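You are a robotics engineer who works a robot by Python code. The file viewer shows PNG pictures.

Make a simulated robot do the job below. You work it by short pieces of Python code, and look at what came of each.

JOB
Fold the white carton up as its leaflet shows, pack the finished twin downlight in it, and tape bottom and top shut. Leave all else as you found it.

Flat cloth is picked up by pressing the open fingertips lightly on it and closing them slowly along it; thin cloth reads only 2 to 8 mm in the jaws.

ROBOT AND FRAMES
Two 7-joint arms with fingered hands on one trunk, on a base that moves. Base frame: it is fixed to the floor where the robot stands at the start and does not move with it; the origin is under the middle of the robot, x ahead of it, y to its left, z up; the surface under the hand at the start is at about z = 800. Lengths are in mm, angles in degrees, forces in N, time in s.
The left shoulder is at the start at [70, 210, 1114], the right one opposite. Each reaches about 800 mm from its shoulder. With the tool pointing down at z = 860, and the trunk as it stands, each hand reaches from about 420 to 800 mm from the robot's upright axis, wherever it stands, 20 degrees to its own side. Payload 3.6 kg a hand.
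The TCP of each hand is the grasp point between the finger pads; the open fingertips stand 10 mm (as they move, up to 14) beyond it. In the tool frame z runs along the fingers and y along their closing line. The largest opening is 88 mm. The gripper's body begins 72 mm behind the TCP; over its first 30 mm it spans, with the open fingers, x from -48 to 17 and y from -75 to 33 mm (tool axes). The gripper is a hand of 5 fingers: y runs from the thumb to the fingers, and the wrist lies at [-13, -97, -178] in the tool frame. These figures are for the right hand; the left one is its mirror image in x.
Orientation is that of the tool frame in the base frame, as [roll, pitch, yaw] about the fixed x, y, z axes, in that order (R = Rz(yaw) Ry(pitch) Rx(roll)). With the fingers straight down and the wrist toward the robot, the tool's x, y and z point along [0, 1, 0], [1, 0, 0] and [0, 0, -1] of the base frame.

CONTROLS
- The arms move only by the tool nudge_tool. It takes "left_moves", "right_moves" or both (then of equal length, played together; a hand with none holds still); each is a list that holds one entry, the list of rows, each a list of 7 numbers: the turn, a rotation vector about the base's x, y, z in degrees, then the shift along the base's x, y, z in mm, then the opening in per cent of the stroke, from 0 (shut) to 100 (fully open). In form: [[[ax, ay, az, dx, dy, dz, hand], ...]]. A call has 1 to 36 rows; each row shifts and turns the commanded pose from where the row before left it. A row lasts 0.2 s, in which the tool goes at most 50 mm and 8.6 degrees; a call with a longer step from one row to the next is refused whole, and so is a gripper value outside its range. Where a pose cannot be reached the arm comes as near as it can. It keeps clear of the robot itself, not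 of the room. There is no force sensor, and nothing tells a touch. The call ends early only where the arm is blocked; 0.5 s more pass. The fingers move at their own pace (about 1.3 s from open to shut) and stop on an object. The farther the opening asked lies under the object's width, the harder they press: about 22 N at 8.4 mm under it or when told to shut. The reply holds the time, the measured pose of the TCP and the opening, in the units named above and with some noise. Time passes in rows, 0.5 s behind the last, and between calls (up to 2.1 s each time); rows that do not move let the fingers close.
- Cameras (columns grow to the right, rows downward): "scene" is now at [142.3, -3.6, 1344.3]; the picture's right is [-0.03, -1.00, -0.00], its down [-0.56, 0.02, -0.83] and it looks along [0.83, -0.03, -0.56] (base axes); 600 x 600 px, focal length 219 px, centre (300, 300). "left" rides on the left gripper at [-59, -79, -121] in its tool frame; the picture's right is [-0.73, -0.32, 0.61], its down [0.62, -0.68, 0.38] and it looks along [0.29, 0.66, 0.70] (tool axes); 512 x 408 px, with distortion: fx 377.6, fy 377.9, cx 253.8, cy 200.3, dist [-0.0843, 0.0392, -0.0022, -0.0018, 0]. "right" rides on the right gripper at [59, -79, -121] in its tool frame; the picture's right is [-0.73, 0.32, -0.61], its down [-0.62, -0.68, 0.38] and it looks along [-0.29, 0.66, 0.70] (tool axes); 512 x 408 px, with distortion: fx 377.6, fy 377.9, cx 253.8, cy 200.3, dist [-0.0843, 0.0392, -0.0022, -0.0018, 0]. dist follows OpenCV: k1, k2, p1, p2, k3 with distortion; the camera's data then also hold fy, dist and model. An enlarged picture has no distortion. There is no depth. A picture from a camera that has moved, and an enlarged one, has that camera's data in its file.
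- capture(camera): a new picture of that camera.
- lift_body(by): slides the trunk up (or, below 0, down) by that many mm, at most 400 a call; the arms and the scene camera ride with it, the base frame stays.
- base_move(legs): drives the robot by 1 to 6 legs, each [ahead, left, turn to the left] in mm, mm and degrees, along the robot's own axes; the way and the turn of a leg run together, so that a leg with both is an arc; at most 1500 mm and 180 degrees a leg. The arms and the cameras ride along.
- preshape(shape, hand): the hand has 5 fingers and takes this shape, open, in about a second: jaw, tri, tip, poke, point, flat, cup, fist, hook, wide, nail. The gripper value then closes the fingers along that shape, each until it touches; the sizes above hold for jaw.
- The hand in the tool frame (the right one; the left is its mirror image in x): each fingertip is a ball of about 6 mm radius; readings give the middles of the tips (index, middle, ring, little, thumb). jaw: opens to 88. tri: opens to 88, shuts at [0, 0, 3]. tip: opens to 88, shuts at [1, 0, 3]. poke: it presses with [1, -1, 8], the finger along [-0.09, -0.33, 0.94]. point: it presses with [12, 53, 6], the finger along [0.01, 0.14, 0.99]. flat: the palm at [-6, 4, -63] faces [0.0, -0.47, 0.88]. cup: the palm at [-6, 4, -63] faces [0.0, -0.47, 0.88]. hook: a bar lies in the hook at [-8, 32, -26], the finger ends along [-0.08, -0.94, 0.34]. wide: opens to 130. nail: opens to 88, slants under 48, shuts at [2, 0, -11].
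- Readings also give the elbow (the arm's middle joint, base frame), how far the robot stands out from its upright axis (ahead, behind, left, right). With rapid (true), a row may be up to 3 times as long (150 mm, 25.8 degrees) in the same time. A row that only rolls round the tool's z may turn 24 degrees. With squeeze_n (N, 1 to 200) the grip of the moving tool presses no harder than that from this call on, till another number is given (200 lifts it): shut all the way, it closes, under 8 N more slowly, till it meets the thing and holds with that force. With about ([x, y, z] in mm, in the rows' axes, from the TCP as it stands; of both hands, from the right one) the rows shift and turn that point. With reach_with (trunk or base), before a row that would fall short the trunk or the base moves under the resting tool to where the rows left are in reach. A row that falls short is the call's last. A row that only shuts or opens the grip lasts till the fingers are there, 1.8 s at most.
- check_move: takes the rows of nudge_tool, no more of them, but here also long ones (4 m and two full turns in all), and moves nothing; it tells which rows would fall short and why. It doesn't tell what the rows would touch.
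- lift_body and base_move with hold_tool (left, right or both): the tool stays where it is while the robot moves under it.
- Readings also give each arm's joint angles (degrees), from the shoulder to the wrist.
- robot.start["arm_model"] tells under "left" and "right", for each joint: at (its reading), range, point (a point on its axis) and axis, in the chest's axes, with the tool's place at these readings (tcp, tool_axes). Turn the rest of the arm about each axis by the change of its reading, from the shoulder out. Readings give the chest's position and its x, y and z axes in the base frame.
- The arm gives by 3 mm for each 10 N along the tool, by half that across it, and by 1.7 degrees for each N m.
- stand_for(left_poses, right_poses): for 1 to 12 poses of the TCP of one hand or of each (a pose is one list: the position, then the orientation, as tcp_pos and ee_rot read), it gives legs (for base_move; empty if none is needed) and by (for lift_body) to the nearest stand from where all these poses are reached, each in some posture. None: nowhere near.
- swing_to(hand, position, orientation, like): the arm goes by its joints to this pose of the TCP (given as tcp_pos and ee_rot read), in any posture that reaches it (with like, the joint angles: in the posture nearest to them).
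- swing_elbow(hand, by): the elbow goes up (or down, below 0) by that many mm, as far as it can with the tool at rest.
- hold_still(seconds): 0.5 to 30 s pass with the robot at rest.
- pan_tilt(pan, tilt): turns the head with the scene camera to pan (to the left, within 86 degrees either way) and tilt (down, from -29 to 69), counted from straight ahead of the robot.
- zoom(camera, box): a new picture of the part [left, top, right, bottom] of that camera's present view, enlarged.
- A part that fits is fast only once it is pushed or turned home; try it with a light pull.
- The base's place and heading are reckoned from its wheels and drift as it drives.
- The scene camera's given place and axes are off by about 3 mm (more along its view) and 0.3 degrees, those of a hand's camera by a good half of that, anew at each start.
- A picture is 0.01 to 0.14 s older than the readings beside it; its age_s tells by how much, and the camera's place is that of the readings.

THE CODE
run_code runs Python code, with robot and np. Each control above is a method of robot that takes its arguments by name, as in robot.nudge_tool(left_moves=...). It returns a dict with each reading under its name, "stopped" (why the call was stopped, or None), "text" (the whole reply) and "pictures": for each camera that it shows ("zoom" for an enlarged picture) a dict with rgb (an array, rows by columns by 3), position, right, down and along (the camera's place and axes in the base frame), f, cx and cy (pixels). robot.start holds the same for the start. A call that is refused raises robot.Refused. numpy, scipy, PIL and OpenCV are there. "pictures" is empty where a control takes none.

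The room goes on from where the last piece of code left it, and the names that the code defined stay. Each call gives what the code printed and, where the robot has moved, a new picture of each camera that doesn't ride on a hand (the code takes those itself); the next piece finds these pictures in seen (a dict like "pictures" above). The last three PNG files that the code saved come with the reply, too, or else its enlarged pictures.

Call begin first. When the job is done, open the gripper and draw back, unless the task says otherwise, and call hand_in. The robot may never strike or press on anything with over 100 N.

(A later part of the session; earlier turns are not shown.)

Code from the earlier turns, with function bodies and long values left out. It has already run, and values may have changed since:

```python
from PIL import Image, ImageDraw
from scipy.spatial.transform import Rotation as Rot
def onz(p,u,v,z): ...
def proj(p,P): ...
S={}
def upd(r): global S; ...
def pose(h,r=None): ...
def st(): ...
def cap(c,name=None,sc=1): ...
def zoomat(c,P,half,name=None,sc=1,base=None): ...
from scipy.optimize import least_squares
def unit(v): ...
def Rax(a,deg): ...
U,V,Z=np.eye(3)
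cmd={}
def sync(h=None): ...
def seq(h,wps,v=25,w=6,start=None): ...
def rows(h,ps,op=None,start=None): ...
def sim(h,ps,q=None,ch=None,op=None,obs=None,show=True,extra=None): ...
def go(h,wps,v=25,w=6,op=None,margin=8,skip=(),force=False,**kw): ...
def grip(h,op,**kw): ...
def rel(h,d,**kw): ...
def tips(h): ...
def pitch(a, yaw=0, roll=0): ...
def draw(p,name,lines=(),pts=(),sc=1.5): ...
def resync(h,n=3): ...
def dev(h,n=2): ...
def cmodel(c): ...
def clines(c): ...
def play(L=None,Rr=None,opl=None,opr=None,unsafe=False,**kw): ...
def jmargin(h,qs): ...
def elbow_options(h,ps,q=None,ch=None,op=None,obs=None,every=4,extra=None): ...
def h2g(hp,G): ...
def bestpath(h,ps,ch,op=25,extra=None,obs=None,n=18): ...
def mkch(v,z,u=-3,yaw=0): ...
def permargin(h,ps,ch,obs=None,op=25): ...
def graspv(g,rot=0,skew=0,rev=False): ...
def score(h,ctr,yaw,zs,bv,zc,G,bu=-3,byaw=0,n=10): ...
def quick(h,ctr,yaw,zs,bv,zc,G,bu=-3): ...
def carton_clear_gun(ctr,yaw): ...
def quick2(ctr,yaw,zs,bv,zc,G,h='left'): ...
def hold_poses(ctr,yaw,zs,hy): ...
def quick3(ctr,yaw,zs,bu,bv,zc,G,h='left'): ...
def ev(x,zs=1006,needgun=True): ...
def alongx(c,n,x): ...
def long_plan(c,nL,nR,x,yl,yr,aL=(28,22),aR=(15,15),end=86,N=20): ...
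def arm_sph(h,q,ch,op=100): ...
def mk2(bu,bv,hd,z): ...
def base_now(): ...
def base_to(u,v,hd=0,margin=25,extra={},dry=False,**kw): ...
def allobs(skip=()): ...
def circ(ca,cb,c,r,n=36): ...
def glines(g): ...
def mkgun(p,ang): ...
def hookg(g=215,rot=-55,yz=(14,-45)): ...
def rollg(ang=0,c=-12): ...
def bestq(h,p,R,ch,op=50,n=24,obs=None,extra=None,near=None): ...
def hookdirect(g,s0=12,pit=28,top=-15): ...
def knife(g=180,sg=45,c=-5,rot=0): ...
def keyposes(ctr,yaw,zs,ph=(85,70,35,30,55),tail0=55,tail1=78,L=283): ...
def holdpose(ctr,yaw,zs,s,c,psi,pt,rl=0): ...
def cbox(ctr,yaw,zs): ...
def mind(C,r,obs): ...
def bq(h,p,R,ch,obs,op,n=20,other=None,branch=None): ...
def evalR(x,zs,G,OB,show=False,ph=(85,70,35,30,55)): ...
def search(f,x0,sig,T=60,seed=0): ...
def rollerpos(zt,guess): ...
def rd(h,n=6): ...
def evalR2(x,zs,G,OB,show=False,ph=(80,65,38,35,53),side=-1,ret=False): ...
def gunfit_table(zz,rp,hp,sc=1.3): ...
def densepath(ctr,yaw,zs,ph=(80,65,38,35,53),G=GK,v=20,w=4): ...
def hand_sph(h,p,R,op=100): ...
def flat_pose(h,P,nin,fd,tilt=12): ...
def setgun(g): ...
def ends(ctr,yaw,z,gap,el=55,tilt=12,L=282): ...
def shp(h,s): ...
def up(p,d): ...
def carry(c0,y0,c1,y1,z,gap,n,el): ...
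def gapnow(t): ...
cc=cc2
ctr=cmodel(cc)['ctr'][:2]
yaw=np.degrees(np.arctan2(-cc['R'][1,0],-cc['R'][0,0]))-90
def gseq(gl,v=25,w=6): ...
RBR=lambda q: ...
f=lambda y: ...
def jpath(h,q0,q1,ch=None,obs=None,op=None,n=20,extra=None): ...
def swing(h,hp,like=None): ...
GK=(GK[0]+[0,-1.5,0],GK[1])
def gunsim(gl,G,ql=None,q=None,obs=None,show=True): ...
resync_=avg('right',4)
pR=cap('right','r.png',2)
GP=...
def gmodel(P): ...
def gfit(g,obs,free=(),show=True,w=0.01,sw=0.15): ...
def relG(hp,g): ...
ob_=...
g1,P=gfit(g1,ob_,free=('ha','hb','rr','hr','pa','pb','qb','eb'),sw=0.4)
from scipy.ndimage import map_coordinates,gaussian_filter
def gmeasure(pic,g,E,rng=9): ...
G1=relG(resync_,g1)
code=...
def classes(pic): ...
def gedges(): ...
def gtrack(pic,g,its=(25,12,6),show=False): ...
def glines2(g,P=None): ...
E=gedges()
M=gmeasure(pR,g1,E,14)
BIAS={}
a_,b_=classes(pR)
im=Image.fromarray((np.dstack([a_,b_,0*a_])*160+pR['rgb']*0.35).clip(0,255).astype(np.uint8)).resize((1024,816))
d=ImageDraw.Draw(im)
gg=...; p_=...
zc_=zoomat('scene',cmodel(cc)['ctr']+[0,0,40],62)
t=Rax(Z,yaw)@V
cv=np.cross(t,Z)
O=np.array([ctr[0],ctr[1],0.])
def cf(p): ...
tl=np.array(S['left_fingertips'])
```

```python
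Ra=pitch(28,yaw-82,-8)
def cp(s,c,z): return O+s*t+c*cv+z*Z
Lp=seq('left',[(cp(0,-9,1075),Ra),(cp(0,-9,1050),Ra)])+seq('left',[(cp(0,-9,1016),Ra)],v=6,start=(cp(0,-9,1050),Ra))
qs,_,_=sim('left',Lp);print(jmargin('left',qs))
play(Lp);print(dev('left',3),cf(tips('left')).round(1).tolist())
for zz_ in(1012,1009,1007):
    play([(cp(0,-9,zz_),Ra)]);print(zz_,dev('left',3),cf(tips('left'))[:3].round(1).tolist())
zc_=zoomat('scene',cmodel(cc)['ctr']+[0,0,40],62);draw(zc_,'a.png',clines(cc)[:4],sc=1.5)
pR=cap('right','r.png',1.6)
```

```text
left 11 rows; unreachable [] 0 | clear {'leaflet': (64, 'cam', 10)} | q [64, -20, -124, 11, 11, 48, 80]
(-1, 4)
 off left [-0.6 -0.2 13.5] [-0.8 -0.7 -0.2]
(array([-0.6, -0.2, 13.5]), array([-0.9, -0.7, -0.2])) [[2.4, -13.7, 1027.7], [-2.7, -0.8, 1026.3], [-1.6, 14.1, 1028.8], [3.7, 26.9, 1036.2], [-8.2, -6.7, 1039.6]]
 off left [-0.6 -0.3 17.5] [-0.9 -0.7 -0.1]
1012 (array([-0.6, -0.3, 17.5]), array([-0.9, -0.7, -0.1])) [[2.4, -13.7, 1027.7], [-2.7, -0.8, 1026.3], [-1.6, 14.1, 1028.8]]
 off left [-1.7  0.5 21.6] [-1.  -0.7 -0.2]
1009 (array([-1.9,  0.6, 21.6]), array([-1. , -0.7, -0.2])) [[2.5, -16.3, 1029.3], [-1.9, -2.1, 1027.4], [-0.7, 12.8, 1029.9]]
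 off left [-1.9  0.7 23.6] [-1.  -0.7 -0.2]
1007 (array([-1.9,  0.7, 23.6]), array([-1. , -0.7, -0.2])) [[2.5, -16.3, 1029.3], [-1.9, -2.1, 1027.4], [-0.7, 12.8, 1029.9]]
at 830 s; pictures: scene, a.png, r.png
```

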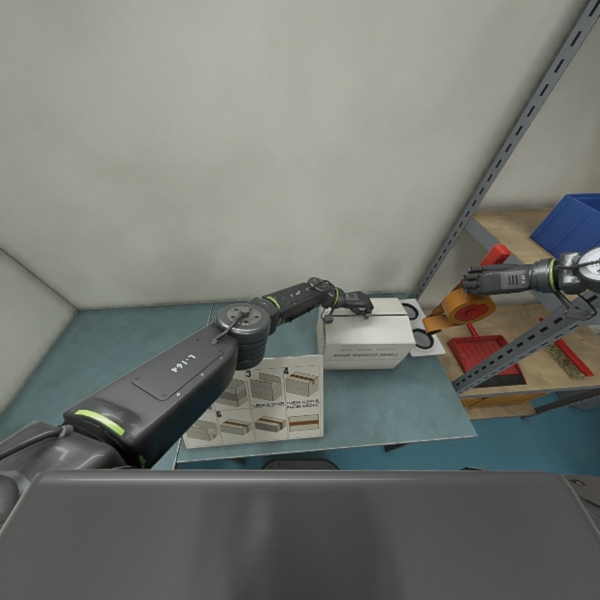

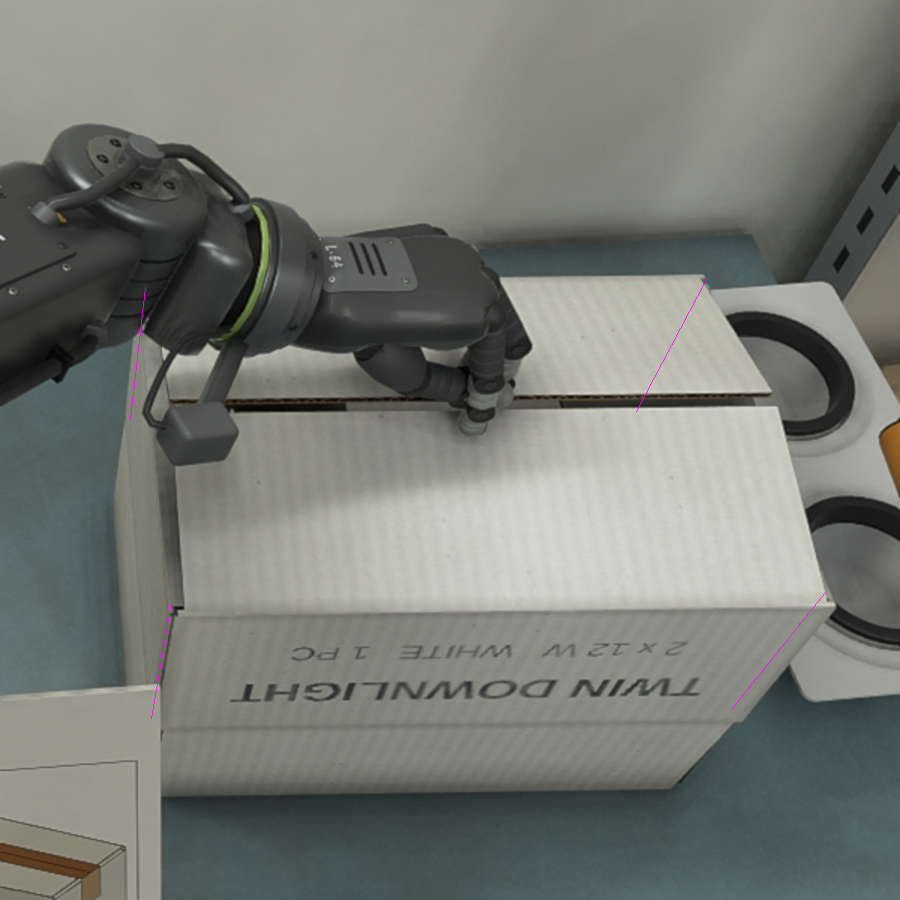

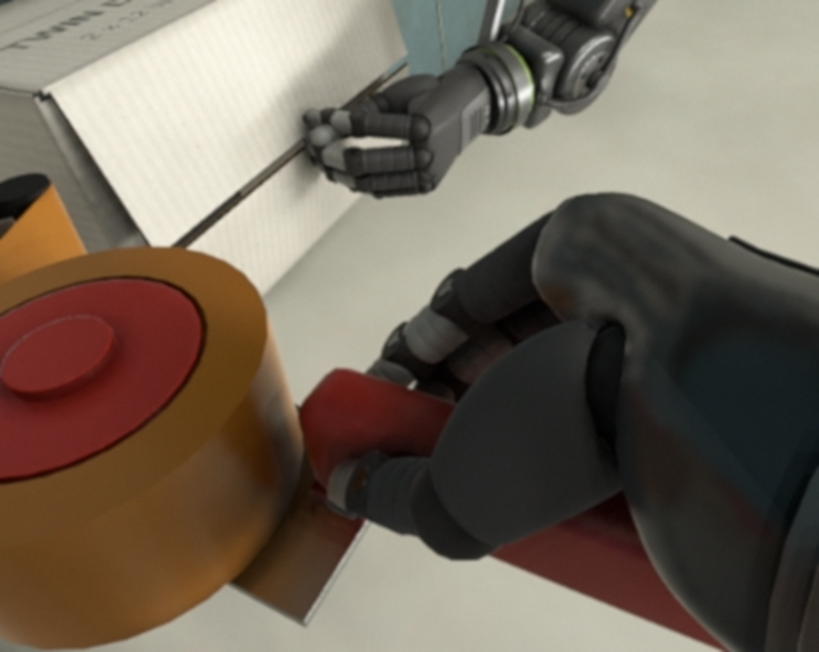

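```python
Gc=G1
def trk(show=True,name=None):
    global Gc,gc
    p_=cap('right');hp=pose('right');gc,info,UV=gtrack(p_,h2g(hp,Gc))
    gc,info,UV=gtrack(p_,gc,its=(10,5));Gc=relG(hp,gc)
    tr=np.degrees(Rot.from_matrix(GK[1]@Gc[1].T).as_rotvec());pv=(np.array([179,33,0.])-Gc[0])@Gc[1]@GK[1].T+GK[0]-[179,33,0]
    R=gc[1];phi=np.degrees(np.arctan2(R[2,0],R[:,0]@t))
    if show: print('turn',tr.round(1),'pinch',pv.round(1),'| roller',cf(gc[0]).round(1),'phi %.1f'%phi,'axis t,z',np.degrees([R[:,2]@t,R[2,2]]).round(1),'|',list(info.values()),S['right_opening'],np.round(S['right_fingertips'])[:,1].astype(int).tolist())
    if name: draw(p_,name,glines2(gc),sc=1.5)
    return tr
for k in range(5):
    trk(name='r.png' if k==0 else None);upd(robot.hold_still(seconds=1))
print(np.round(S['right_fingertips']).tolist(),S['clock'])
```

```text
turn [-4.9 -1.   9.7] pinch [ 1.6  3.4 -0.9] | roller [-182.3  -51.3 1036.3] phi 89.8 axis t,z [-5.  -0.5] | [34, 8, 0, 11, 16, 0.25] 10.2 [13, 12, 11, 8, -16]
turn [-4.8 -1.1  9.7] pinch [ 1.6  3.4 -0.8] | roller [-182.4  -51.4 1036.2] phi 89.7 axis t,z [-5.  -0.5] | [34, 8, 0, 11, 16, 0.22] 10.2 [13, 12, 11, 8, -16]
turn [-4.8 -1.   9.7] pinch [ 1.6  3.4 -0.9] | roller [-182.3  -51.3 1036.3] phi 89.8 axis t,z [-5.  -0.5] | [34, 8, 0, 11, 16, 0.26] 10.2 [13, 12, 11, 8, -16]
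turn [-4.9 -1.   9.7] pinch [ 1.7  3.5 -1.1] | roller [-182.5  -51.4 1036.4] phi 89.8 axis t,z [-5.  -0.5] | [34, 8, 0, 11, 16, 0.23] 10.2 [13, 12, 11, 8, -16]
turn [-4.9 -1.1  9.6] pinch [ 1.8  3.5 -1. ] | roller [-182.5  -51.5 1036.5] phi 89.7 axis t,z [-5.1 -0.5] | [34, 8, 0, 11, 16, 0.24] 10.2 [13, 12, 11, 8, -16]
[[5.0, 13.0, 4.0], [-8.0, 12.0, 3.0], [-24.0, 11.0, -0.0], [-36.0, 8.0, -11.0], [1.0, -16.0, 3.0]] 834.7
at 835 s; pictures: scene, r.png
```

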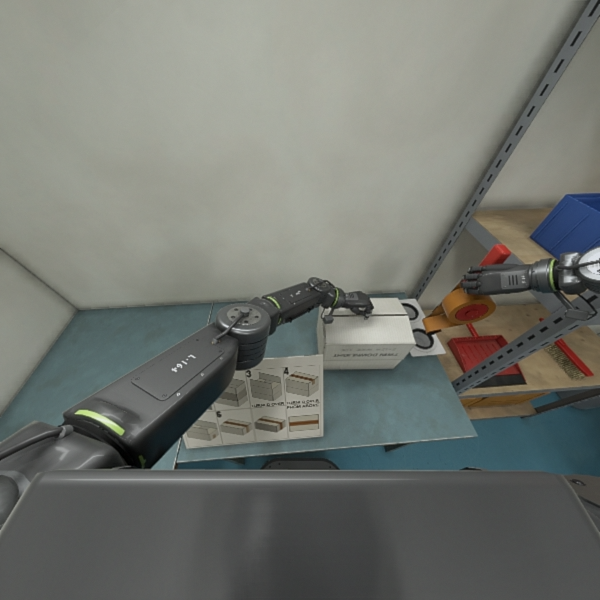

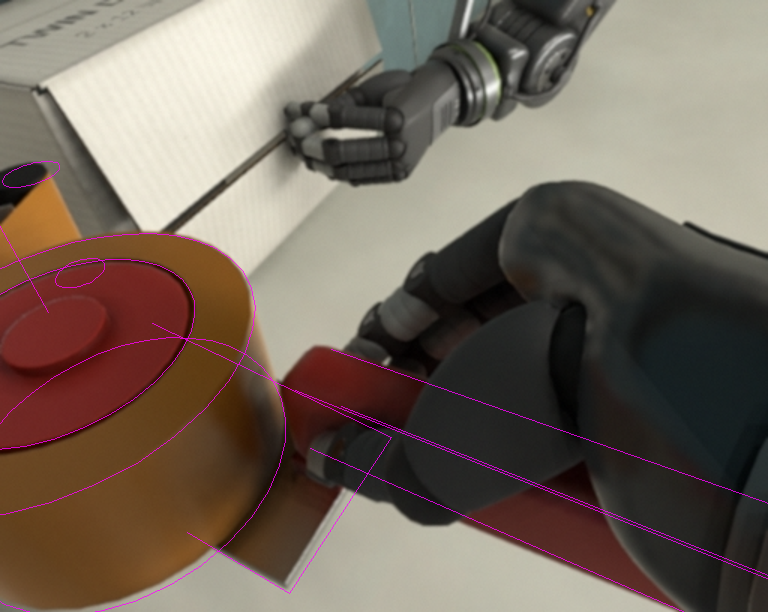

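```python
sync('left');go('left',[(cp(10,-20,1075),Ra)],v=10)
trk()
for k in range(8):
    upd(robot.hold_still(seconds=3));trk()
for d in([0,-10,0],[0,10,0],[-10,0,0],[10,0,0],[0,0,10]):
    rel('right',d,v=5);print(d);trk()
```

```text
off left [ -3.2   2.3 -17.3] [0.7 0.9 0.1]
turn [-4.6 -1.2  9.6] pinch [ 1.2  5.2 -0.2] | roller [-184.1  -48.1 1034.6] phi 89.7 axis t,z [-4.8 -0.9] | [34, 8, 0, 11, 16, 0.25] 10.2 [13, 12, 11, 8, -16]
turn [-4.6 -1.2  9.6] pinch [ 1.2  5.2 -0.1] | roller [-184.3  -48.2 1034.1] phi 89.7 axis t,z [-4.9 -0.9] | [34, 8, 0, 11, 16, 0.25] 10.2 [13, 12, 11, 8, -16]
turn [-6.4 -1.3 10.9] pinch [2.4 5.2 1. ] | roller [-180.1  -45.5 1036. ] phi 91.0 axis t,z [-6.6 -0.9] | [34, 8, 0, 11, 16, 0.26] 10.2 [14, 12, 10, 8, -17]
turn [-6.  -1.2 10.6] pinch [2.5 5.4 0.9] | roller [-181.2  -45.9 1036.1] phi 90.7 axis t,z [-6.3 -0.9] | [34, 8, 0, 11, 16, 0.24] 10.3 [14, 12, 10, 8, -16]
turn [-2.7 -2.4  9.5] pinch [0.7 4.3 1.8] | roller [-183.6  -51.3 1033.5] phi 89.7 axis t,z [-3.1 -2.2] | [34, 8, 0, 11, 16, 0.16] 10.0 [13, 12, 10, 8, -16]
turn [-4.1 -1.3 11. ] pinch [1.  4.9 0.9] | roller [-179.7  -47.4 1034.7] phi 91.1 axis t,z [-4.4 -1. ] | [34, 8, 0, 11, 16, 0.21] 10.6 [13, 12, 9, 6, -16]
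turn [-2.7 -1.1  9.6] pinch [0.9 4.2 1.7] | roller [-183.1  -47.6 1033.8] phi 89.8 axis t,z [-3.  -0.9] | [34, 8, 0, 11, 16, 0.19] 11.2 [13, 12, 11, 9, -16]
turn [-2.6 -1.   9.7] pinch [0.8 4.  1.9] | roller [-182.7  -47.2 1033.6] phi 89.8 axis t,z [-2.9 -0.9] | [34, 8, 0, 11, 16, 0.15] 11.2 [13, 12, 11, 9, -16]
turn [-2.9 -1.5  9.6] pinch [1.  4.3 1.5] | roller [-183.3  -49.  1033.8] phi 89.8 axis t,z [-3.2 -1.4] | [34, 8, 0, 11, 16, 0.21] 11.2 [13, 12, 11, 9, -16]
[0, -10, 0]
turn [-3.1 -1.7  9.6] pinch [1.3 4.5 3.1] | roller [-192.7  -47.6 1033.6] phi 89.8 axis t,z [-3.4 -1.5] | [34, 8, 0, 11, 16, 0.18] 10.1 [13, 12, 11, 9, -16]
[0, 10, 0]
turn [-3.2 -1.9  9.6] pinch [-0.6  4.2  1.5] | roller [-183.7  -49.7 1031.5] phi 89.8 axis t,z [-3.6 -1.7] | [34, 8, 0, 11, 16, 0.18] 10.1 [13, 12, 11, 9, -16]
[-10, 0, 0]
turn [-2.8 -1.6  9.8] pinch [2.8 4.  2.4] | roller [-184.2  -58.9 1034.1] phi 89.9 axis t,z [-3.1 -1.5] | [34, 8, 0, 11, 16, 0.18] 10.1 [13, 12, 11, 9, -16]
[10, 0, 0]
turn [-3.3 -1.7  9.8] pinch [0.5 3.5 1.4] | roller [-183.3  -49.3 1033.8] phi 90.0 axis t,z [-3.6 -1.5] | [34, 8, 0, 11, 16, 0.22] 10.4 [13, 12, 10, 8, -16]
[0, 0, 10]
turn [-4.2 -1.3 10.5] pinch [1.3 4.3 0.3] | roller [-181.8  -49.3 1043.5] phi 90.6 axis t,z [-4.5 -1.1] | [34, 8, 0, 11, 16, 0.23] 10.7 [13, 12, 10, 6, -16]
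at 866 s; pictures: scene
```

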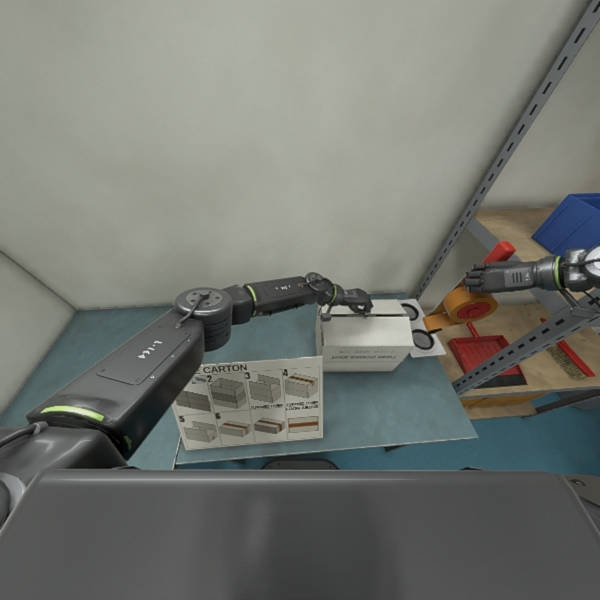

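```python
resync('left',3);st()
zc_=zoomat('scene',cmodel(cc)['ctr']+[0,0,40],62);draw(zc_,'a.png',clines(cc),sc=1.5)
tl=np.array(S['left_fingertips']);print(tl.round(1).tolist())
for ps_,pt,rl in((-55,25,-8),(-50,25,-8),(-60,25,-8)):
    R=pitch(pt,yaw+ps_,rl);print(ps_,(tl@R.T@np.stack([t,cv,Z],1)).round(1).tolist())
    Lp=seq('left',[(cp(0,-8,1060),R),(cp(0,-8,1005),R)]);qs,_,_=sim('left',Lp);print(jmargin('left',qs))
```

```text
left T [ 501.6 -206.4 1057.2] y [0.09, -0.89, 0.46] z [-0.11, -0.46, -0.88] open 0.0 jaw q [69, -1, -101, 50, -25, 31, 99] elb [ 359.5  180.4 1279.1]
right T [ 461.1 -430.9 1221.3] y [0.05, 0.98, -0.17] z [0.67, -0.16, -0.72] open 10.7 jaw q [27, 93, -32, 101, -55, 47, 65] elb [  52.5 -488.9 1405.2]
base T [-3.  33.4] -3.9 chest z 1395.4 t 867.9
[[-5.1, -2.9, 0.5], [8.9, 1.6, 3.4], [22.6, 1.6, 0.2], [35.7, 4.0, -10.1], [1.2, 12.1, -5.0]]
-55 [[-0.7, -5.8, -1.0], [2.0, 8.8, -3.5], [10.5, 20.0, -2.4], [19.9, 31.0, 6.3], [-6.2, 6.7, 9.4]]
left 8 rows; unreachable [] 0 | clear {'leaflet': (47, 'wrist', 7)} | q [67, -4, -113, 56, -26, -5, 118]
(19, 2)
-50 [[-1.2, -5.7, -1.0], [2.8, 8.6, -3.5], [12.2, 19.0, -2.4], [22.5, 29.1, 6.3], [-5.6, 7.2, 9.4]]
left 9 rows; unreachable [] 0 | clear {'leaflet': (37, 'wrist', 8)} | q [70, -5, -118, 59, -21, -13, 122]
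(18, 2)
-60 [[-0.2, -5.8, -1.0], [1.2, 8.9, -3.5], [8.7, 20.8, -2.4], [17.1, 32.6, 6.3], [-6.8, 6.1, 9.4]]
left 7 rows; unreachable [] 0 | clear {'leaflet': (53, 'cam', 6)} | q [65, -4, -107, 52, -27, 3, 112]
(19, 2)
at 868 s; pictures: scene, a.png
```

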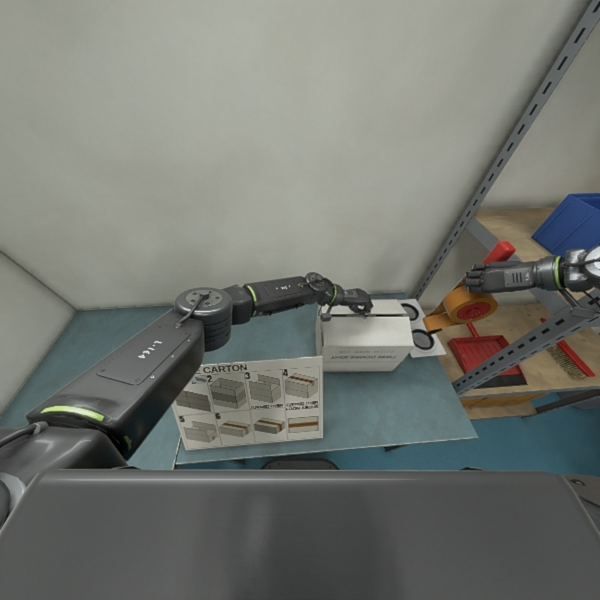

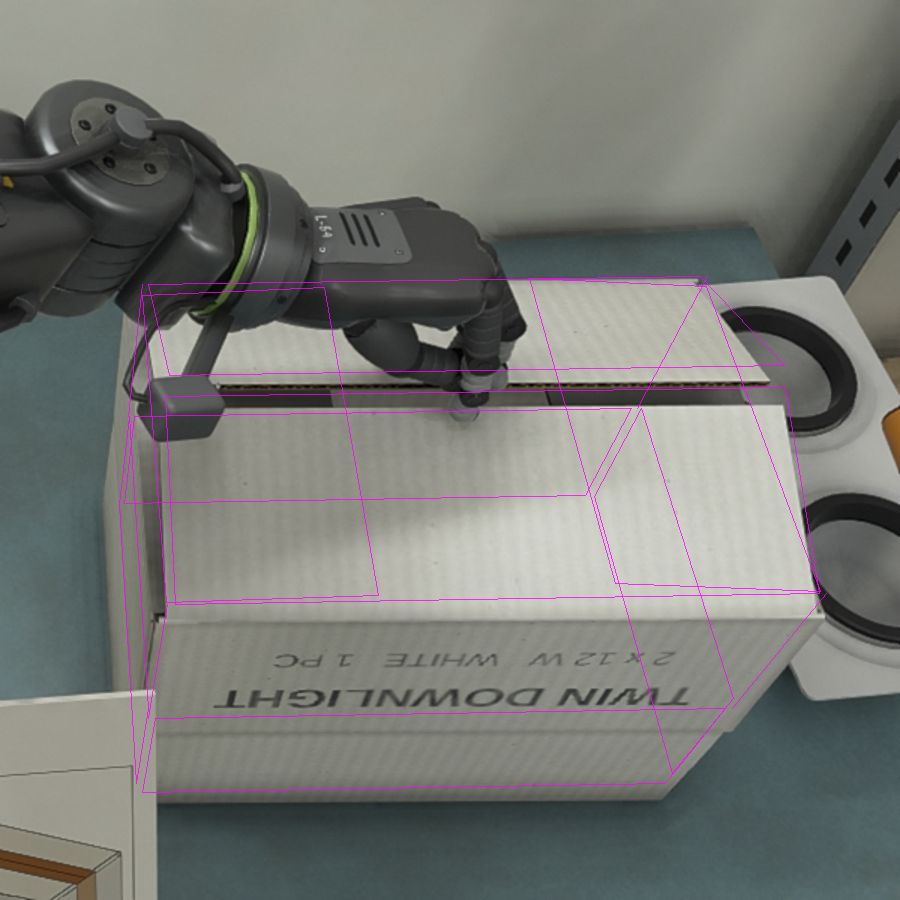

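```python
def topfit(pic,sc,pts,zs,L2=141.,W2=90.):
    # outer top corners A,D,C,B as pixels -> centre and yaw
    loc={'A':(L2,-W2),'D':(-L2,-W2),'C':(-L2,W2),'B':(L2,W2)};Pw={k:onz(pic,u/sc,v/sc,zs)[:2] for k,(u,v) in pts.items()}
    def res(x):
        t_=np.array([-np.sin(np.radians(x[2])),np.cos(np.radians(x[2]))]);c_=np.array([t_[1],-t_[0]])
        return np.concatenate([x[:2]+loc[k][0]*t_+loc[k][1]*c_-Pw[k] for k in Pw])
    s=least_squares(res,np.r_[ctr,yaw]);print('topfit',s.x.round(1),res(s.x).round(1));return s.x
xa=topfit(zc_,1.5,{'D':(833,597),'A':(173,605),'C':(704,269)},1001)
xb_=topfit(zc_,1.5,{'D':(822,614),'A':(157,616),'C':(702,277)},1001)
def setcarton(c2,y2):
    global ctr,yaw,t,cv,O
    dR=Rax(Z,y2-yaw);c0=cmodel(cc)['ctr'];cc['p']=np.array([c2[0],c2[1],c0[2]])+dR@(cc['p']-c0);cc['R']=dR@cc['R']
    ctr=np.array(c2[:2],float);yaw=float(y2);t=Rax(Z,yaw)@V;cv=np.cross(t,Z);O=np.array([ctr[0],ctr[1],0.])
setcarton(ctr+xb_[:2]-xa[:2],yaw+xb_[2]-xa[2]);print(ctr,yaw)
Ra=pitch(25,yaw-58,-8)
go('left',[(cp(-5,-8,1062),Ra),(cp(-5,-8,1046),Ra)],v=15)
go('left',[(cp(-5,-8,1017),Ra)],v=6);print(dev('left',3),cf(tips('left'))[:3].round(1).tolist())
for zz_ in(1013,1010,1008):
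    play([(cp(-5,-8,zz_),Ra)]);print(zz_,dev('left',2),cf(tips('left'))[:3].round(1).tolist())
zc_=zoomat('scene',cmodel(cc)['ctr']+[0,0,40],62);draw(zc_,'a.png',clines(cc)[:4]+[[cp(-142,0,1004),cp(142,0,1004)]],sc=1.5)
trk(name='r.png')
```

```text
topfit [ 525.6 -220.2   -3. ] [ 0.8 -1.4 -0.3  2.1 -0.5 -0.7]
topfit [ 520.5 -214.6   -3.6] [ 1.6 -2.4  0.8  1.2 -2.3  1.2]
[ 519.  -214.3] -3.631644133048349
 off left [-1.4  0.5 13.1] [-0.3 -0.7  0.4]
(array([-1.1,  0.3, 13. ]), array([-0.4, -0.8,  0.4])) [[-6.1, -14.2, 1027.3], [-3.7, 1.7, 1027.1], [6.3, 11.2, 1028.6]]
 off left [-1.   1.2 15.6] [-0.5 -0.7  0.5]
1013 (array([-1. ,  1.2, 15.6]), array([-0.6, -0.8,  0.5])) [[-5.2, -14.2, 1025.9], [-2.8, 1.7, 1025.7], [7.2, 11.2, 1027.2]]
 off left [-1.2  1.5 18.3] [-0.6 -1.   0.7]
1010 (array([-1.2,  1.5, 18.3]), array([-0.7, -1. ,  0.7])) [[-5.9, -14.0, 1026.8], [-2.5, 1.5, 1025.4], [5.4, 11.0, 1027.0]]
 off left [-1.3  1.6 20.2] [-0.7 -1.   0.7]
1008 (array([-1.3,  1.5, 20.2]), array([-0.7, -1. ,  0.7])) [[-5.9, -14.1, 1026.7], [-2.5, 1.4, 1025.3], [5.5, 10.9, 1026.9]]
turn [-4.1 -1.3 10.2] pinch [3.2 4.1 0.9] | roller [-185.6  -45.  1046.8] phi 90.3 axis t,z [-3.6 -0.8] | [34, 8, 0, 11, 16, 0.23] 10.6 [13, 12, 10, 7, -16]
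at 879 s; pictures: scene, a.png, r.png
```

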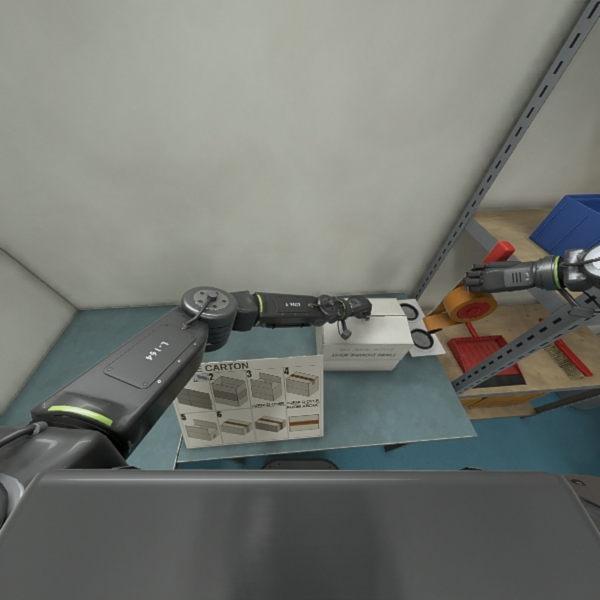

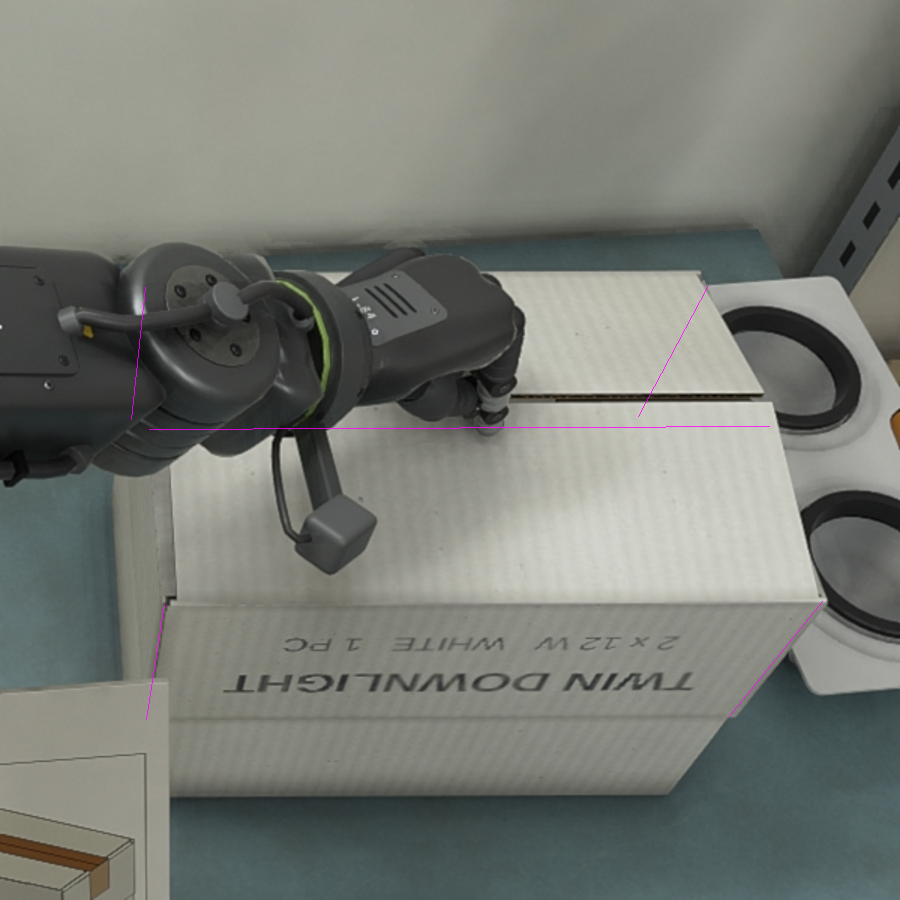

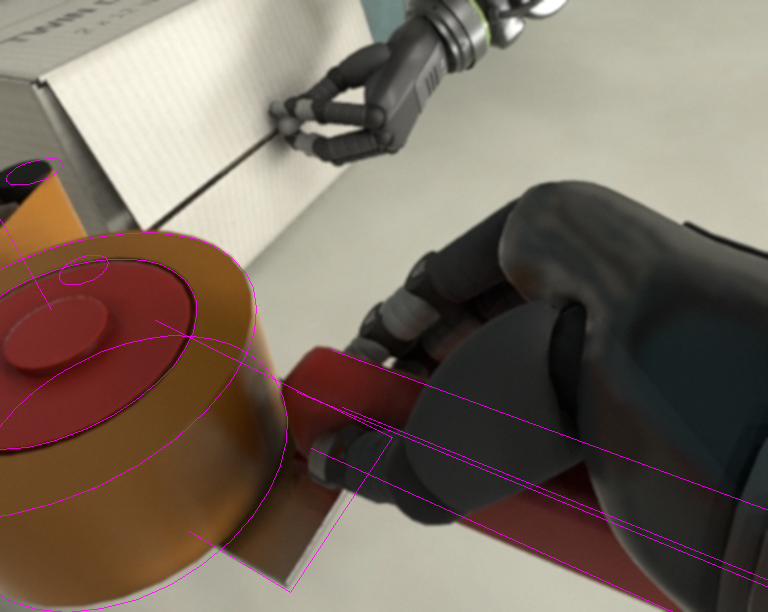

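```python
zq=zoomat('scene',cp(-40,0,1015),22,'a.png',1.4)
go('left',[(cp(-5,-8,1028),Ra)],v=6);print(dev('left',2),cf(tips('left')).round(1).tolist())
go('left',[(cp(-5,-8,1070),Ra)],v=8);print(dev('left',2))
zc_=zoomat('scene',cmodel(cc)['ctr']+[0,0,40],62);draw(zc_,'b.png',clines(cc),sc=1.5)
trk(name='r.png')
```

```text
(array([1. , 0.2, 1.9]), array([ 0.2, -0.1,  0.3])) [[-5.3, -12.6, 1027.8], [-1.9, 1.7, 1026.9], [4.2, 13.3, 1028.4], [16.0, 22.2, 1034.8], [-10.7, -2.1, 1036.6]]
(array([ 0. , -0.3, -1.3]), array([ 0.2, -0.1,  0.2]))
turn [-4.  -1.4 10.3] pinch [0.9 3.8 0.6] | roller [-187.3  -41.7 1043.5] phi 90.4 axis t,z [-3.6 -1.2] | [34, 8, 0, 11, 16, 0.25] 10.6 [13, 12, 10, 7, -16]
at 888 s; pictures: scene, a.png, b.png, r.png
```

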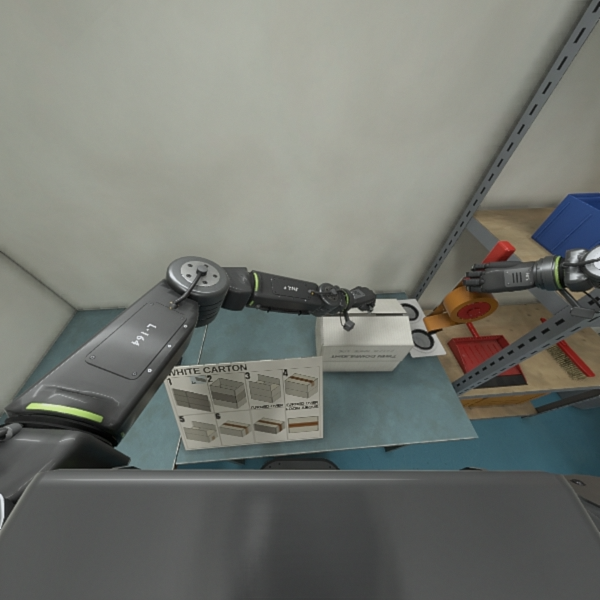

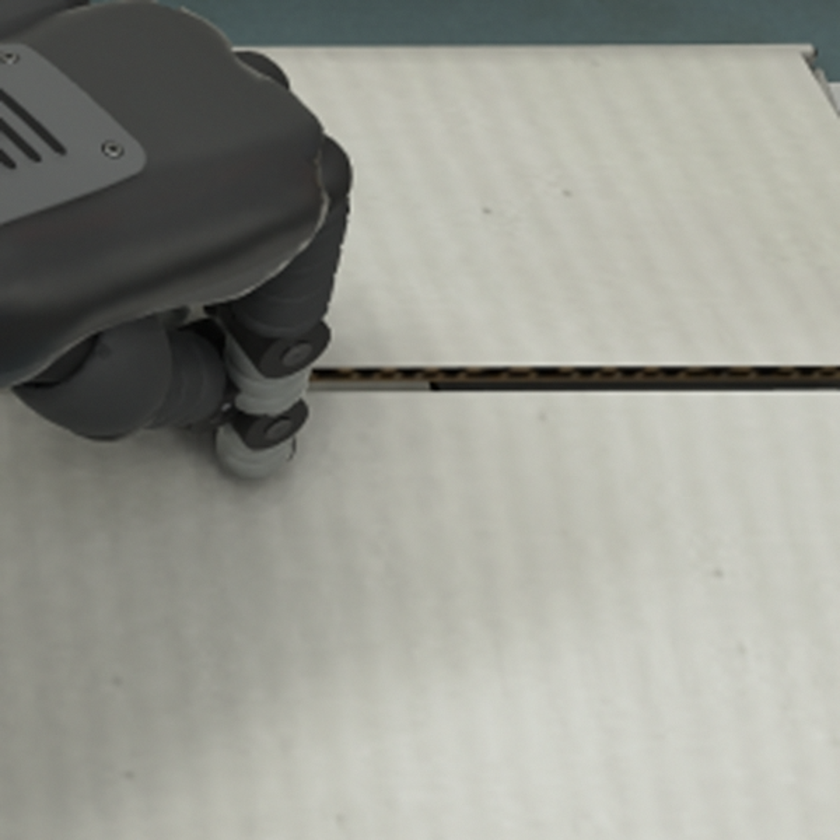

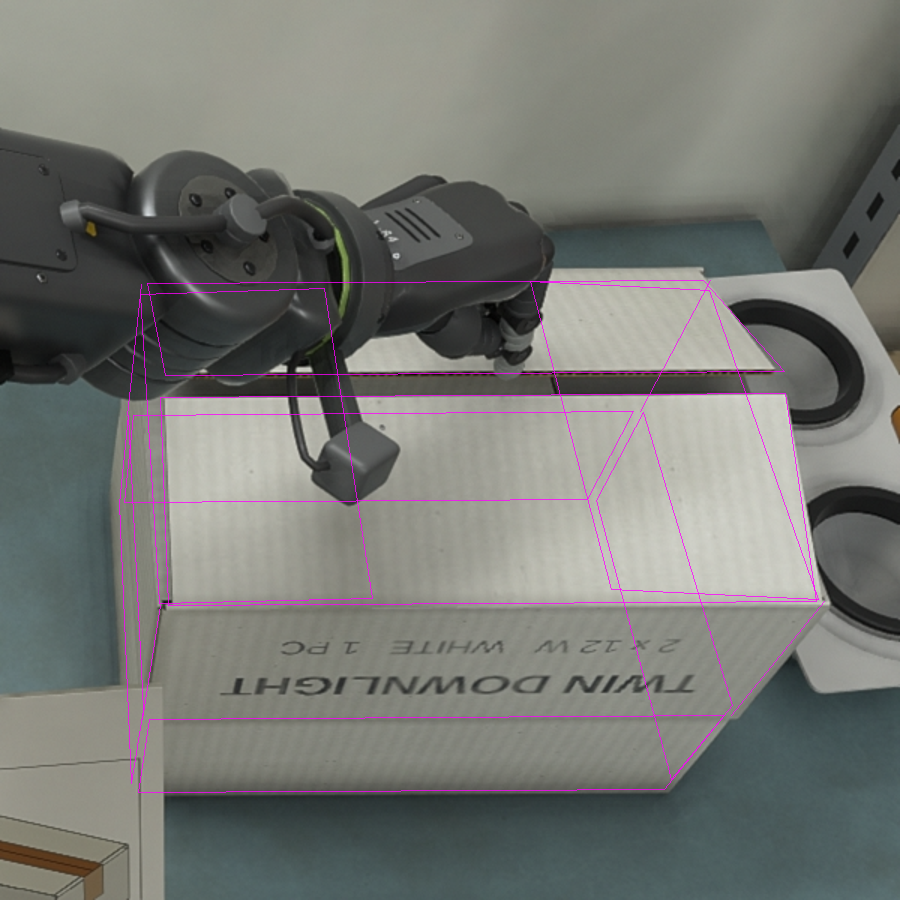

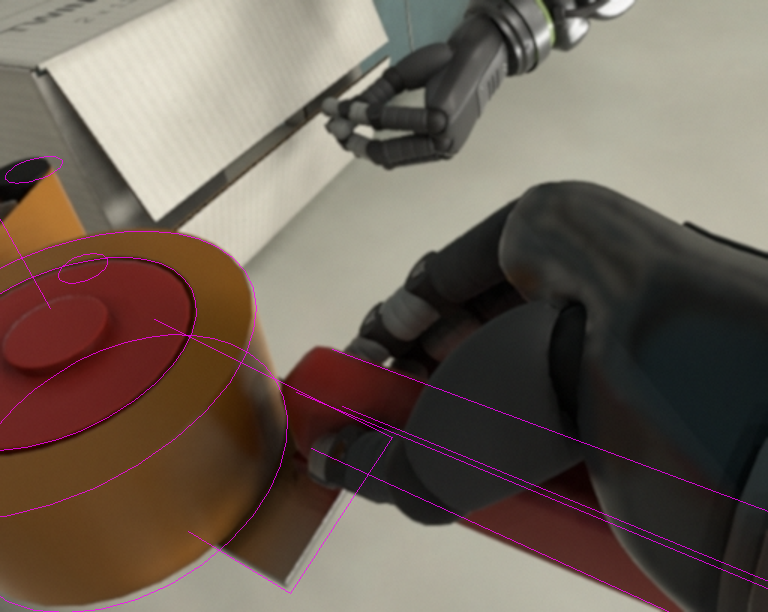

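```python
xb_=topfit(zc_,1.5,{'D':(828,603),'A':(163,607),'C':(702,268)},1001)
setcarton(xb_[:2]+[-1.4,0.3],xb_[2]);print(ctr,yaw)
grip('left',75);tl=np.array(S['left_fingertips']);print(tl.round(1).tolist())
for ps_,pt,rl,s_ in((-35,2,8,30),(-45,3,10,30),(-45,3,10,50),(-55,4,12,45),(-25,2,8,20),(-35,3,15,20)):
    R=pitch(pt,yaw+ps_,rl);print(ps_,pt,rl,s_,(tl@R.T@np.stack([t,cv,Z],1)).round().tolist())
    Lp=seq('left',[(cp(s_,0,1065),R),(cp(s_,0,1005),R)]);qs,_,_=sim('left',Lp);print(jmargin('left',qs),jmargin('left',qs[-1:]))
```

```text
topfit [ 521.5 -213.3   -3.2] [ 1.7 -1.5 -0.   1.6 -1.7 -0.1]
[ 520.1 -213. ] -3.231138285135019
[[-5.3, 38.3, 3.5], [10.6, 39.4, 3.3], [22.6, 39.0, -0.7], [36.1, 40.3, -12.3], [0.1, -39.9, 3.2]]
-35 2 8 30 [[-26.0, 29.0, -3.0], [-14.0, 39.0, -0.0], [-4.0, 45.0, 5.0], [5.0, 52.0, 19.0], [23.0, -32.0, -5.0]]
left 10 rows; unreachable [(5, 7, 2), (6, 13, 4), (7, 12, 4)] 5 | clear {} | q [91, -22, -146, 63, 55, -26, 92]
(1, 2) (1, 2)
-45 3 10 30 [[-30.0, 24.0, -2.0], [-20.0, 36.0, 1.0], [-12.0, 43.0, 7.0], [-4.0, 51.0, 20.0], [29.0, -28.0, -5.0]]
left 9 rows; unreachable [(5, 6, 2), (6, 6, 2), (7, 5, 1)] 4 | clear {} | q [91, -22, -146, 62, 52, -23, 85]
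(1, 2) (1, 2)
-45 3 10 50 [[-30.0, 24.0, -2.0], [-20.0, 36.0, 1.0], [-12.0, 43.0, 7.0], [-4.0, 51.0, 20.0], [29.0, -28.0, -5.0]]
left 9 rows; unreachable [] 0 | clear {} | q [92, -20, -146, 65, 50, -24, 87]
(1, 3) (1, 3)
-55 4 12 45 [[-34.0, 18.0, -2.0], [-26.0, 32.0, 2.0], [-19.0, 40.0, 8.0], [-13.0, 49.0, 22.0], [33.0, -22.0, -6.0]]
left 8 rows; unreachable [] 0 | clear {} | q [92, -19, -146, 65, 42, -18, 85]
(1, 3) (1, 3)
-25 2 8 20 [[-21.0, 33.0, -3.0], [-7.0, 40.0, -0.0], [4.0, 45.0, 5.0], [14.0, 50.0, 19.0], [17.0, -36.0, -5.0]]
left 11 rows; unreachable [(4, 5, 1), (5, 12, 3), (6, 19, 6)] 7 | clear {} | q [91, -22, -146, 64, 54, -29, 102]
(1, 2) (1, 2)
-35 3 15 20 [[-26.0, 29.0, -3.0], [-13.0, 39.0, 2.0], [-4.0, 44.0, 9.0], [4.0, 50.0, 23.0], [24.0, -32.0, -5.0]]
left 11 rows; unreachable [] 0 | clear {} | q [80, -22, -129, 54, 51, -45, 71]
(1, 2) (1, 2)
at 889 s; pictures: scene
```

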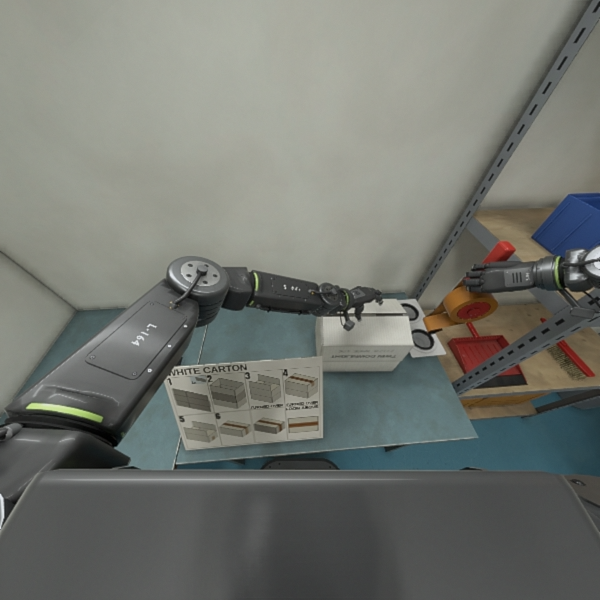

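```python
for ps_,pt,rl,s_ in((-35,2,-15,30),(-35,2,-22,20),(-25,2,-18,20),(-45,2,-15,30),(-35,2,-15,50),(-20,2,-25,10)):
    R=pitch(pt,yaw+ps_,rl);print(ps_,pt,rl,s_,(tl@R.T@np.stack([t,cv,Z],1)).round().tolist())
    Lp=seq('left',[(cp(s_,0,1065),R),(cp(s_,0,1005),R)]);qs,_,_=sim('left',Lp);print(jmargin('left',qs),jmargin('left',qs[-1:]))
```

```text
-35 2 -15 30 [[-27.0, 28.0, -1.0], [-15.0, 38.0, -5.0], [-4.0, 45.0, -4.0], [8.0, 55.0, 4.0], [22.0, -33.0, -5.0]]
left 9 rows; unreachable [] 0 | clear {} | q [89, -17, -146, 58, 70, -6, 85]
(1, 3) (1, 3)
-35 2 -22 20 [[-27.0, 28.0, 0.0], [-16.0, 37.0, -6.0], [-5.0, 44.0, -6.0], [8.0, 55.0, -1.0], [22.0, -33.0, -4.0]]
left 9 rows; unreachable [] 0 | clear {} | q [86, -16, -146, 54, -3, 3, 160]
(1, 3) (1, 3)
-25 2 -18 20 [[-22.0, 32.0, -0.0], [-9.0, 40.0, -5.0], [3.0, 45.0, -5.0], [18.0, 53.0, 2.0], [16.0, -36.0, -4.0]]
left 10 rows; unreachable [] 0 | clear {} | q [89, -19, -146, 59, 49, -12, 117]
(1, 3) (1, 3)
-45 2 -15 30 [[-31.0, 23.0, -1.0], [-21.0, 35.0, -5.0], [-12.0, 43.0, -4.0], [-2.0, 55.0, 4.0], [28.0, -29.0, -5.0]]
left 8 rows; unreachable [] 0 | clear {} | q [87, -16, -146, 53, -11, 8, 157]
(1, 3) (1, 3)
-35 2 -15 50 [[-27.0, 28.0, -1.0], [-15.0, 38.0, -5.0], [-4.0, 45.0, -4.0], [8.0, 55.0, 4.0], [22.0, -33.0, -5.0]]
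left 9 rows; unreachable [] 0 | clear {} | q [90, -14, -146, 63, 50, -6, 103]
(1, 3) (1, 3)
-20 2 -25 10 [[-19.0, 34.0, 0.0], [-6.0, 40.0, -6.0], [6.0, 44.0, -8.0], [22.0, 51.0, -3.0], [12.0, -38.0, -4.0]]
left 11 rows; unreachable [] 0 | clear {} | q [86, -17, -144, 58, 33, -12, 137]
(3, 3) (3, 3)
at 889 s; pictures: none, as the robot has not moved
```

```python
st()
Ra=pitch(2,yaw-38,-15)
Lp=seq('left',[(cp(25,-3,1065),Ra),(cp(25,-3,1005),Ra)])
elbow_options('left',Lp,every=2)
```

```text
left T [ 511.1 -219.8 1070.2] y [0.43, -0.8, 0.42] z [0.08, -0.43, -0.9] open 67.6 jaw q [81, -2, -119, 69, -14, -8, 117] elb [ 375.4  185.6 1336.7]
right T [ 461.5 -430.4 1221.9] y [0.05, 0.98, -0.17] z [0.67, -0.16, -0.72] open 10.6 jaw q [27, 93, -32, 101, -55, 48, 65] elb [  51.3 -488.  1405.8]
base T [-3.  33.4] -3.9 chest z 1395.4 t 889.4
 dz -177 bad 0 jm (1, 2) leaflet (38, 'fa2', 8) [33, -22, -26, 56, 15, -57, -4]
 dz -178 bad 0 jm (1, 2) leaflet (38, 'fa2', 8) [33, -22, -26, 56, 15, -57, -4]
 dz -177 bad 0 jm (4, 2) leaflet (37, 'fa2', 8) [34, -19, -30, 56, 19, -56, -1]
 dz -174 bad 0 jm (6, 2) leaflet (38, 'fa2', 8) [36, -17, -35, 56, 22, -55, 2]
 dz -170 bad 0 jm (8, 2) leaflet (39, 'fa2', 8) [38, -15, -40, 56, 26, -54, 6]
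 dz -164 bad 0 jm (11, 2) leaflet (42, 'fa2', 8) [40, -12, -45, 56, 29, -53, 9]
 dz -157 bad 0 jm (12, 2) leaflet (44, 'fa1', 8) [42, -11, -50, 56, 32, -51, 12]
 dz -149 bad 0 jm (14, 2) leaflet (47, 'fa1', 8) [44, -9, -55, 56, 36, -49, 15]
 dz -139 bad 0 jm (16, 2) leaflet (52, 'fa1', 8) [46, -7, -60, 56, 39, -48, 19]
 dz -129 bad 0 jm (17, 2) leaflet (58, 'fa1', 8) [49, -6, -65, 56, 42, -46, 22]
 dz -117 bad 0 jm (18, 2) leaflet (65, 'fa1', 8) [51, -5, -70, 56, 45, -44, 24]
 dz -106 bad 0 jm (19, 2) leaflet (73, 'fa1', 8) [54, -4, -75, 56, 48, -42, 27]
 dz -94 bad 0 jm (19, 2) leaflet (80, 'fa2', 8) [56, -4, -80, 56, 51, -40, 30]
 dz -83 bad 0 jm (20, 2) leaflet (87, 'fa3', 8) [59, -3, -85, 56, 54, -38, 32]
 dz -72 bad 0 jm (20, 2) leaflet (92, 'fa4', 8) [62, -3, -90, 56, 57, -35, 35]
 dz -62 bad 0 jm (20, 2) leaflet (93, 'wrist', 8) [64, -3, -95, 56, 60, -33, 38]
 dz -53 bad 0 jm (19, 2) leaflet (93, 'wrist', 8) [67, -4, -101, 56, 63, -30, 41]
 dz -46 bad 0 jm (18, 2) leaflet (93, 'wrist', 8) [71, -5, -107, 56, 67, -27, 44]
 dz -40 bad 0 jm (17, 2) leaflet (93, 'wrist', 8) [74, -6, -114, 57, 71, -23, 48]
 dz -34 bad 0 jm (15, 2) leaflet (93, 'wrist', 8) [78, -8, -122, 57, 75, -18, 52]
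 dz -30 bad 0 jm (12, 2) leaflet (93, 'wrist', 8) [83, -11, -132, 57, 82, -13, 56]
 dz -26 bad 0 jm (3, 3) leaflet (92, 'wrist', 8) [88, -16, -144, 57, 90, -6, 60]
 dz -22 bad 0 jm (1, 3) leaflet (92, 'wrist', 8) [88, -17, -146, 57, 93, -5, 60]
 dz -18 bad 0 jm (1, 3) leaflet (92, 'wrist', 8) [88, -17, -146, 57, 93, -5, 60]
 dz -15 bad 0 jm (1, 3) leaflet (92, 'wrist', 8) [88, -17, -146, 57, 93, -5, 60]
 dz -12 bad 0 jm (1, 3) leaflet (92, 'wrist', 8) [88, -17, -146, 57, 92, -5, 60]
 dz -9 bad 0 jm (1, 3) leaflet (92, 'wrist', 8) [88, -17, -146, 57, 93, -5, 60]
 dz -6 bad 0 jm (1, 3) leaflet (92, 'wrist', 8) [88, -17, -146, 57, 92, -5, 60]
 dz -3 bad 0 jm (1, 3) leaflet (92, 'wrist', 8) [88, -17, -146, 57, 93, -5, 60]
 dz 0 bad 0 jm (1, 3) leaflet (92, 'wrist', 8) [88, -17, -146, 57, 93, -5, 60]
 dz 3 bad 0 jm (1, 3) leaflet (92, 'wrist', 8) [88, -17, -146, 57, 92, -5, 60]
 dz 7 bad 0 jm (1, 3) leaflet (92, 'wrist', 8) [88, -17, -146, 57, 92, -5, 60]
 dz 10 bad 0 jm (1, 3) leaflet (92, 'wrist', 8) [88, -17, -146, 57, 92, -5, 60]
 dz 14 bad 0 jm (1, 3) leaflet (92, 'wrist', 8) [88, -17, -146, 57, 92, -5, 60]
 dz 19 bad 0 jm (1, 3) leaflet (92, 'wrist', 8) [88, -17, -146, 57, 92, -5, 60]
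 dz 24 bad 0 jm (1, 3) leaflet (92, 'wrist', 8) [88, -17, -146, 57, 92, -5, 60]
 dz 30 bad 5 jm (1, 3) leaflet (96, 'wrist', 8) [87, -16, -146, 54, -20, 4, 171]
 dz 36 bad 0 jm (1, 3) leaflet (92, 'wrist', 8) [88, -17, -146, 57, 92, -5, 60]
at 889 s; pictures: none, as the robot has not moved
```

```python
upd(robot.swing_elbow(hand='left',by=-72))
go('left',[(cp(25,-3,1068),Ra),(cp(25,-3,1040),Ra)],v=15);st()
def press(h,pf,zs_,lim=4.,base=0.,n=1):
    for z_ in zs_:
        hp=pf(z_);ps=seq(h,[hp],v=5)
        r=upd(robot.nudge_tool(**{h+'_moves':[rows(h,ps)]}));cmd[h]=hp
        d=dev(h,n) if n>1 else (pose(h)[0]-hp[0],None);print(z_,d[0].round(1),cf(tips(h))[:,2].round(1).tolist(),r['stopped'] or '')
        if d[0][2]-base>lim or r['stopped']: break
press('left',lambda z_:(cp(25,-3,z_),Ra),[1030,1025,1021,1017,1014,1012,1010,1008],lim=3.5)
zc_=zoomat('scene',cmodel(cc)['ctr']+[0,0,40],62);draw(zc_,'a.png',clines(cc)[:4]+[[cp(-142,0,1004),cp(142,0,1004)]],sc=1.5)
trk(name='r.png')
```

```text
left T [ 519.7 -187.6 1040.3] y [0.76, -0.65, 0.03] z [-0.14, -0.21, -0.97] open 67.6 jaw q [64, -1, -87, 64, 54, -42, 39] elb [ 352.   185.  1262.6]
right T [ 461.5 -430.4 1222. ] y [0.05, 0.98, -0.17] z [0.67, -0.16, -0.72] open 10.6 jaw q [27, 93, -32, 101, -55, 47, 65] elb [  49.6 -490.1 1405.7]
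base T [-3.  33.4] -3.9 chest z 1395.8 t 893.4
1030 [0.5 0.8 2.7] [1031.9, 1028.7, 1029.0, 1036.9, 1029.2] 
1025 [0.5 0.9 2.3] [1026.5, 1022.7, 1023.6, 1031.5, 1024.6] 
1021 [1.2 0.9 2.9] [1023.1, 1020.0, 1020.2, 1028.1, 1019.0] 
1017 [ 1.3 -0.5  3.7] [1019.9, 1016.6, 1017.0, 1024.9, 1016.6] 
turn [-6.7 -0.9 12.5] pinch [ 2.5  5.5 -0.6] | roller [-183.6  -40.2 1046.4] phi 92.6 axis t,z [-6.6 -0.6] | [34, 8, 0, 11, 16, 0.25] 9.7 [14, 12, 10, 6, -16]
at 896 s; pictures: scene, a.png, r.png
```

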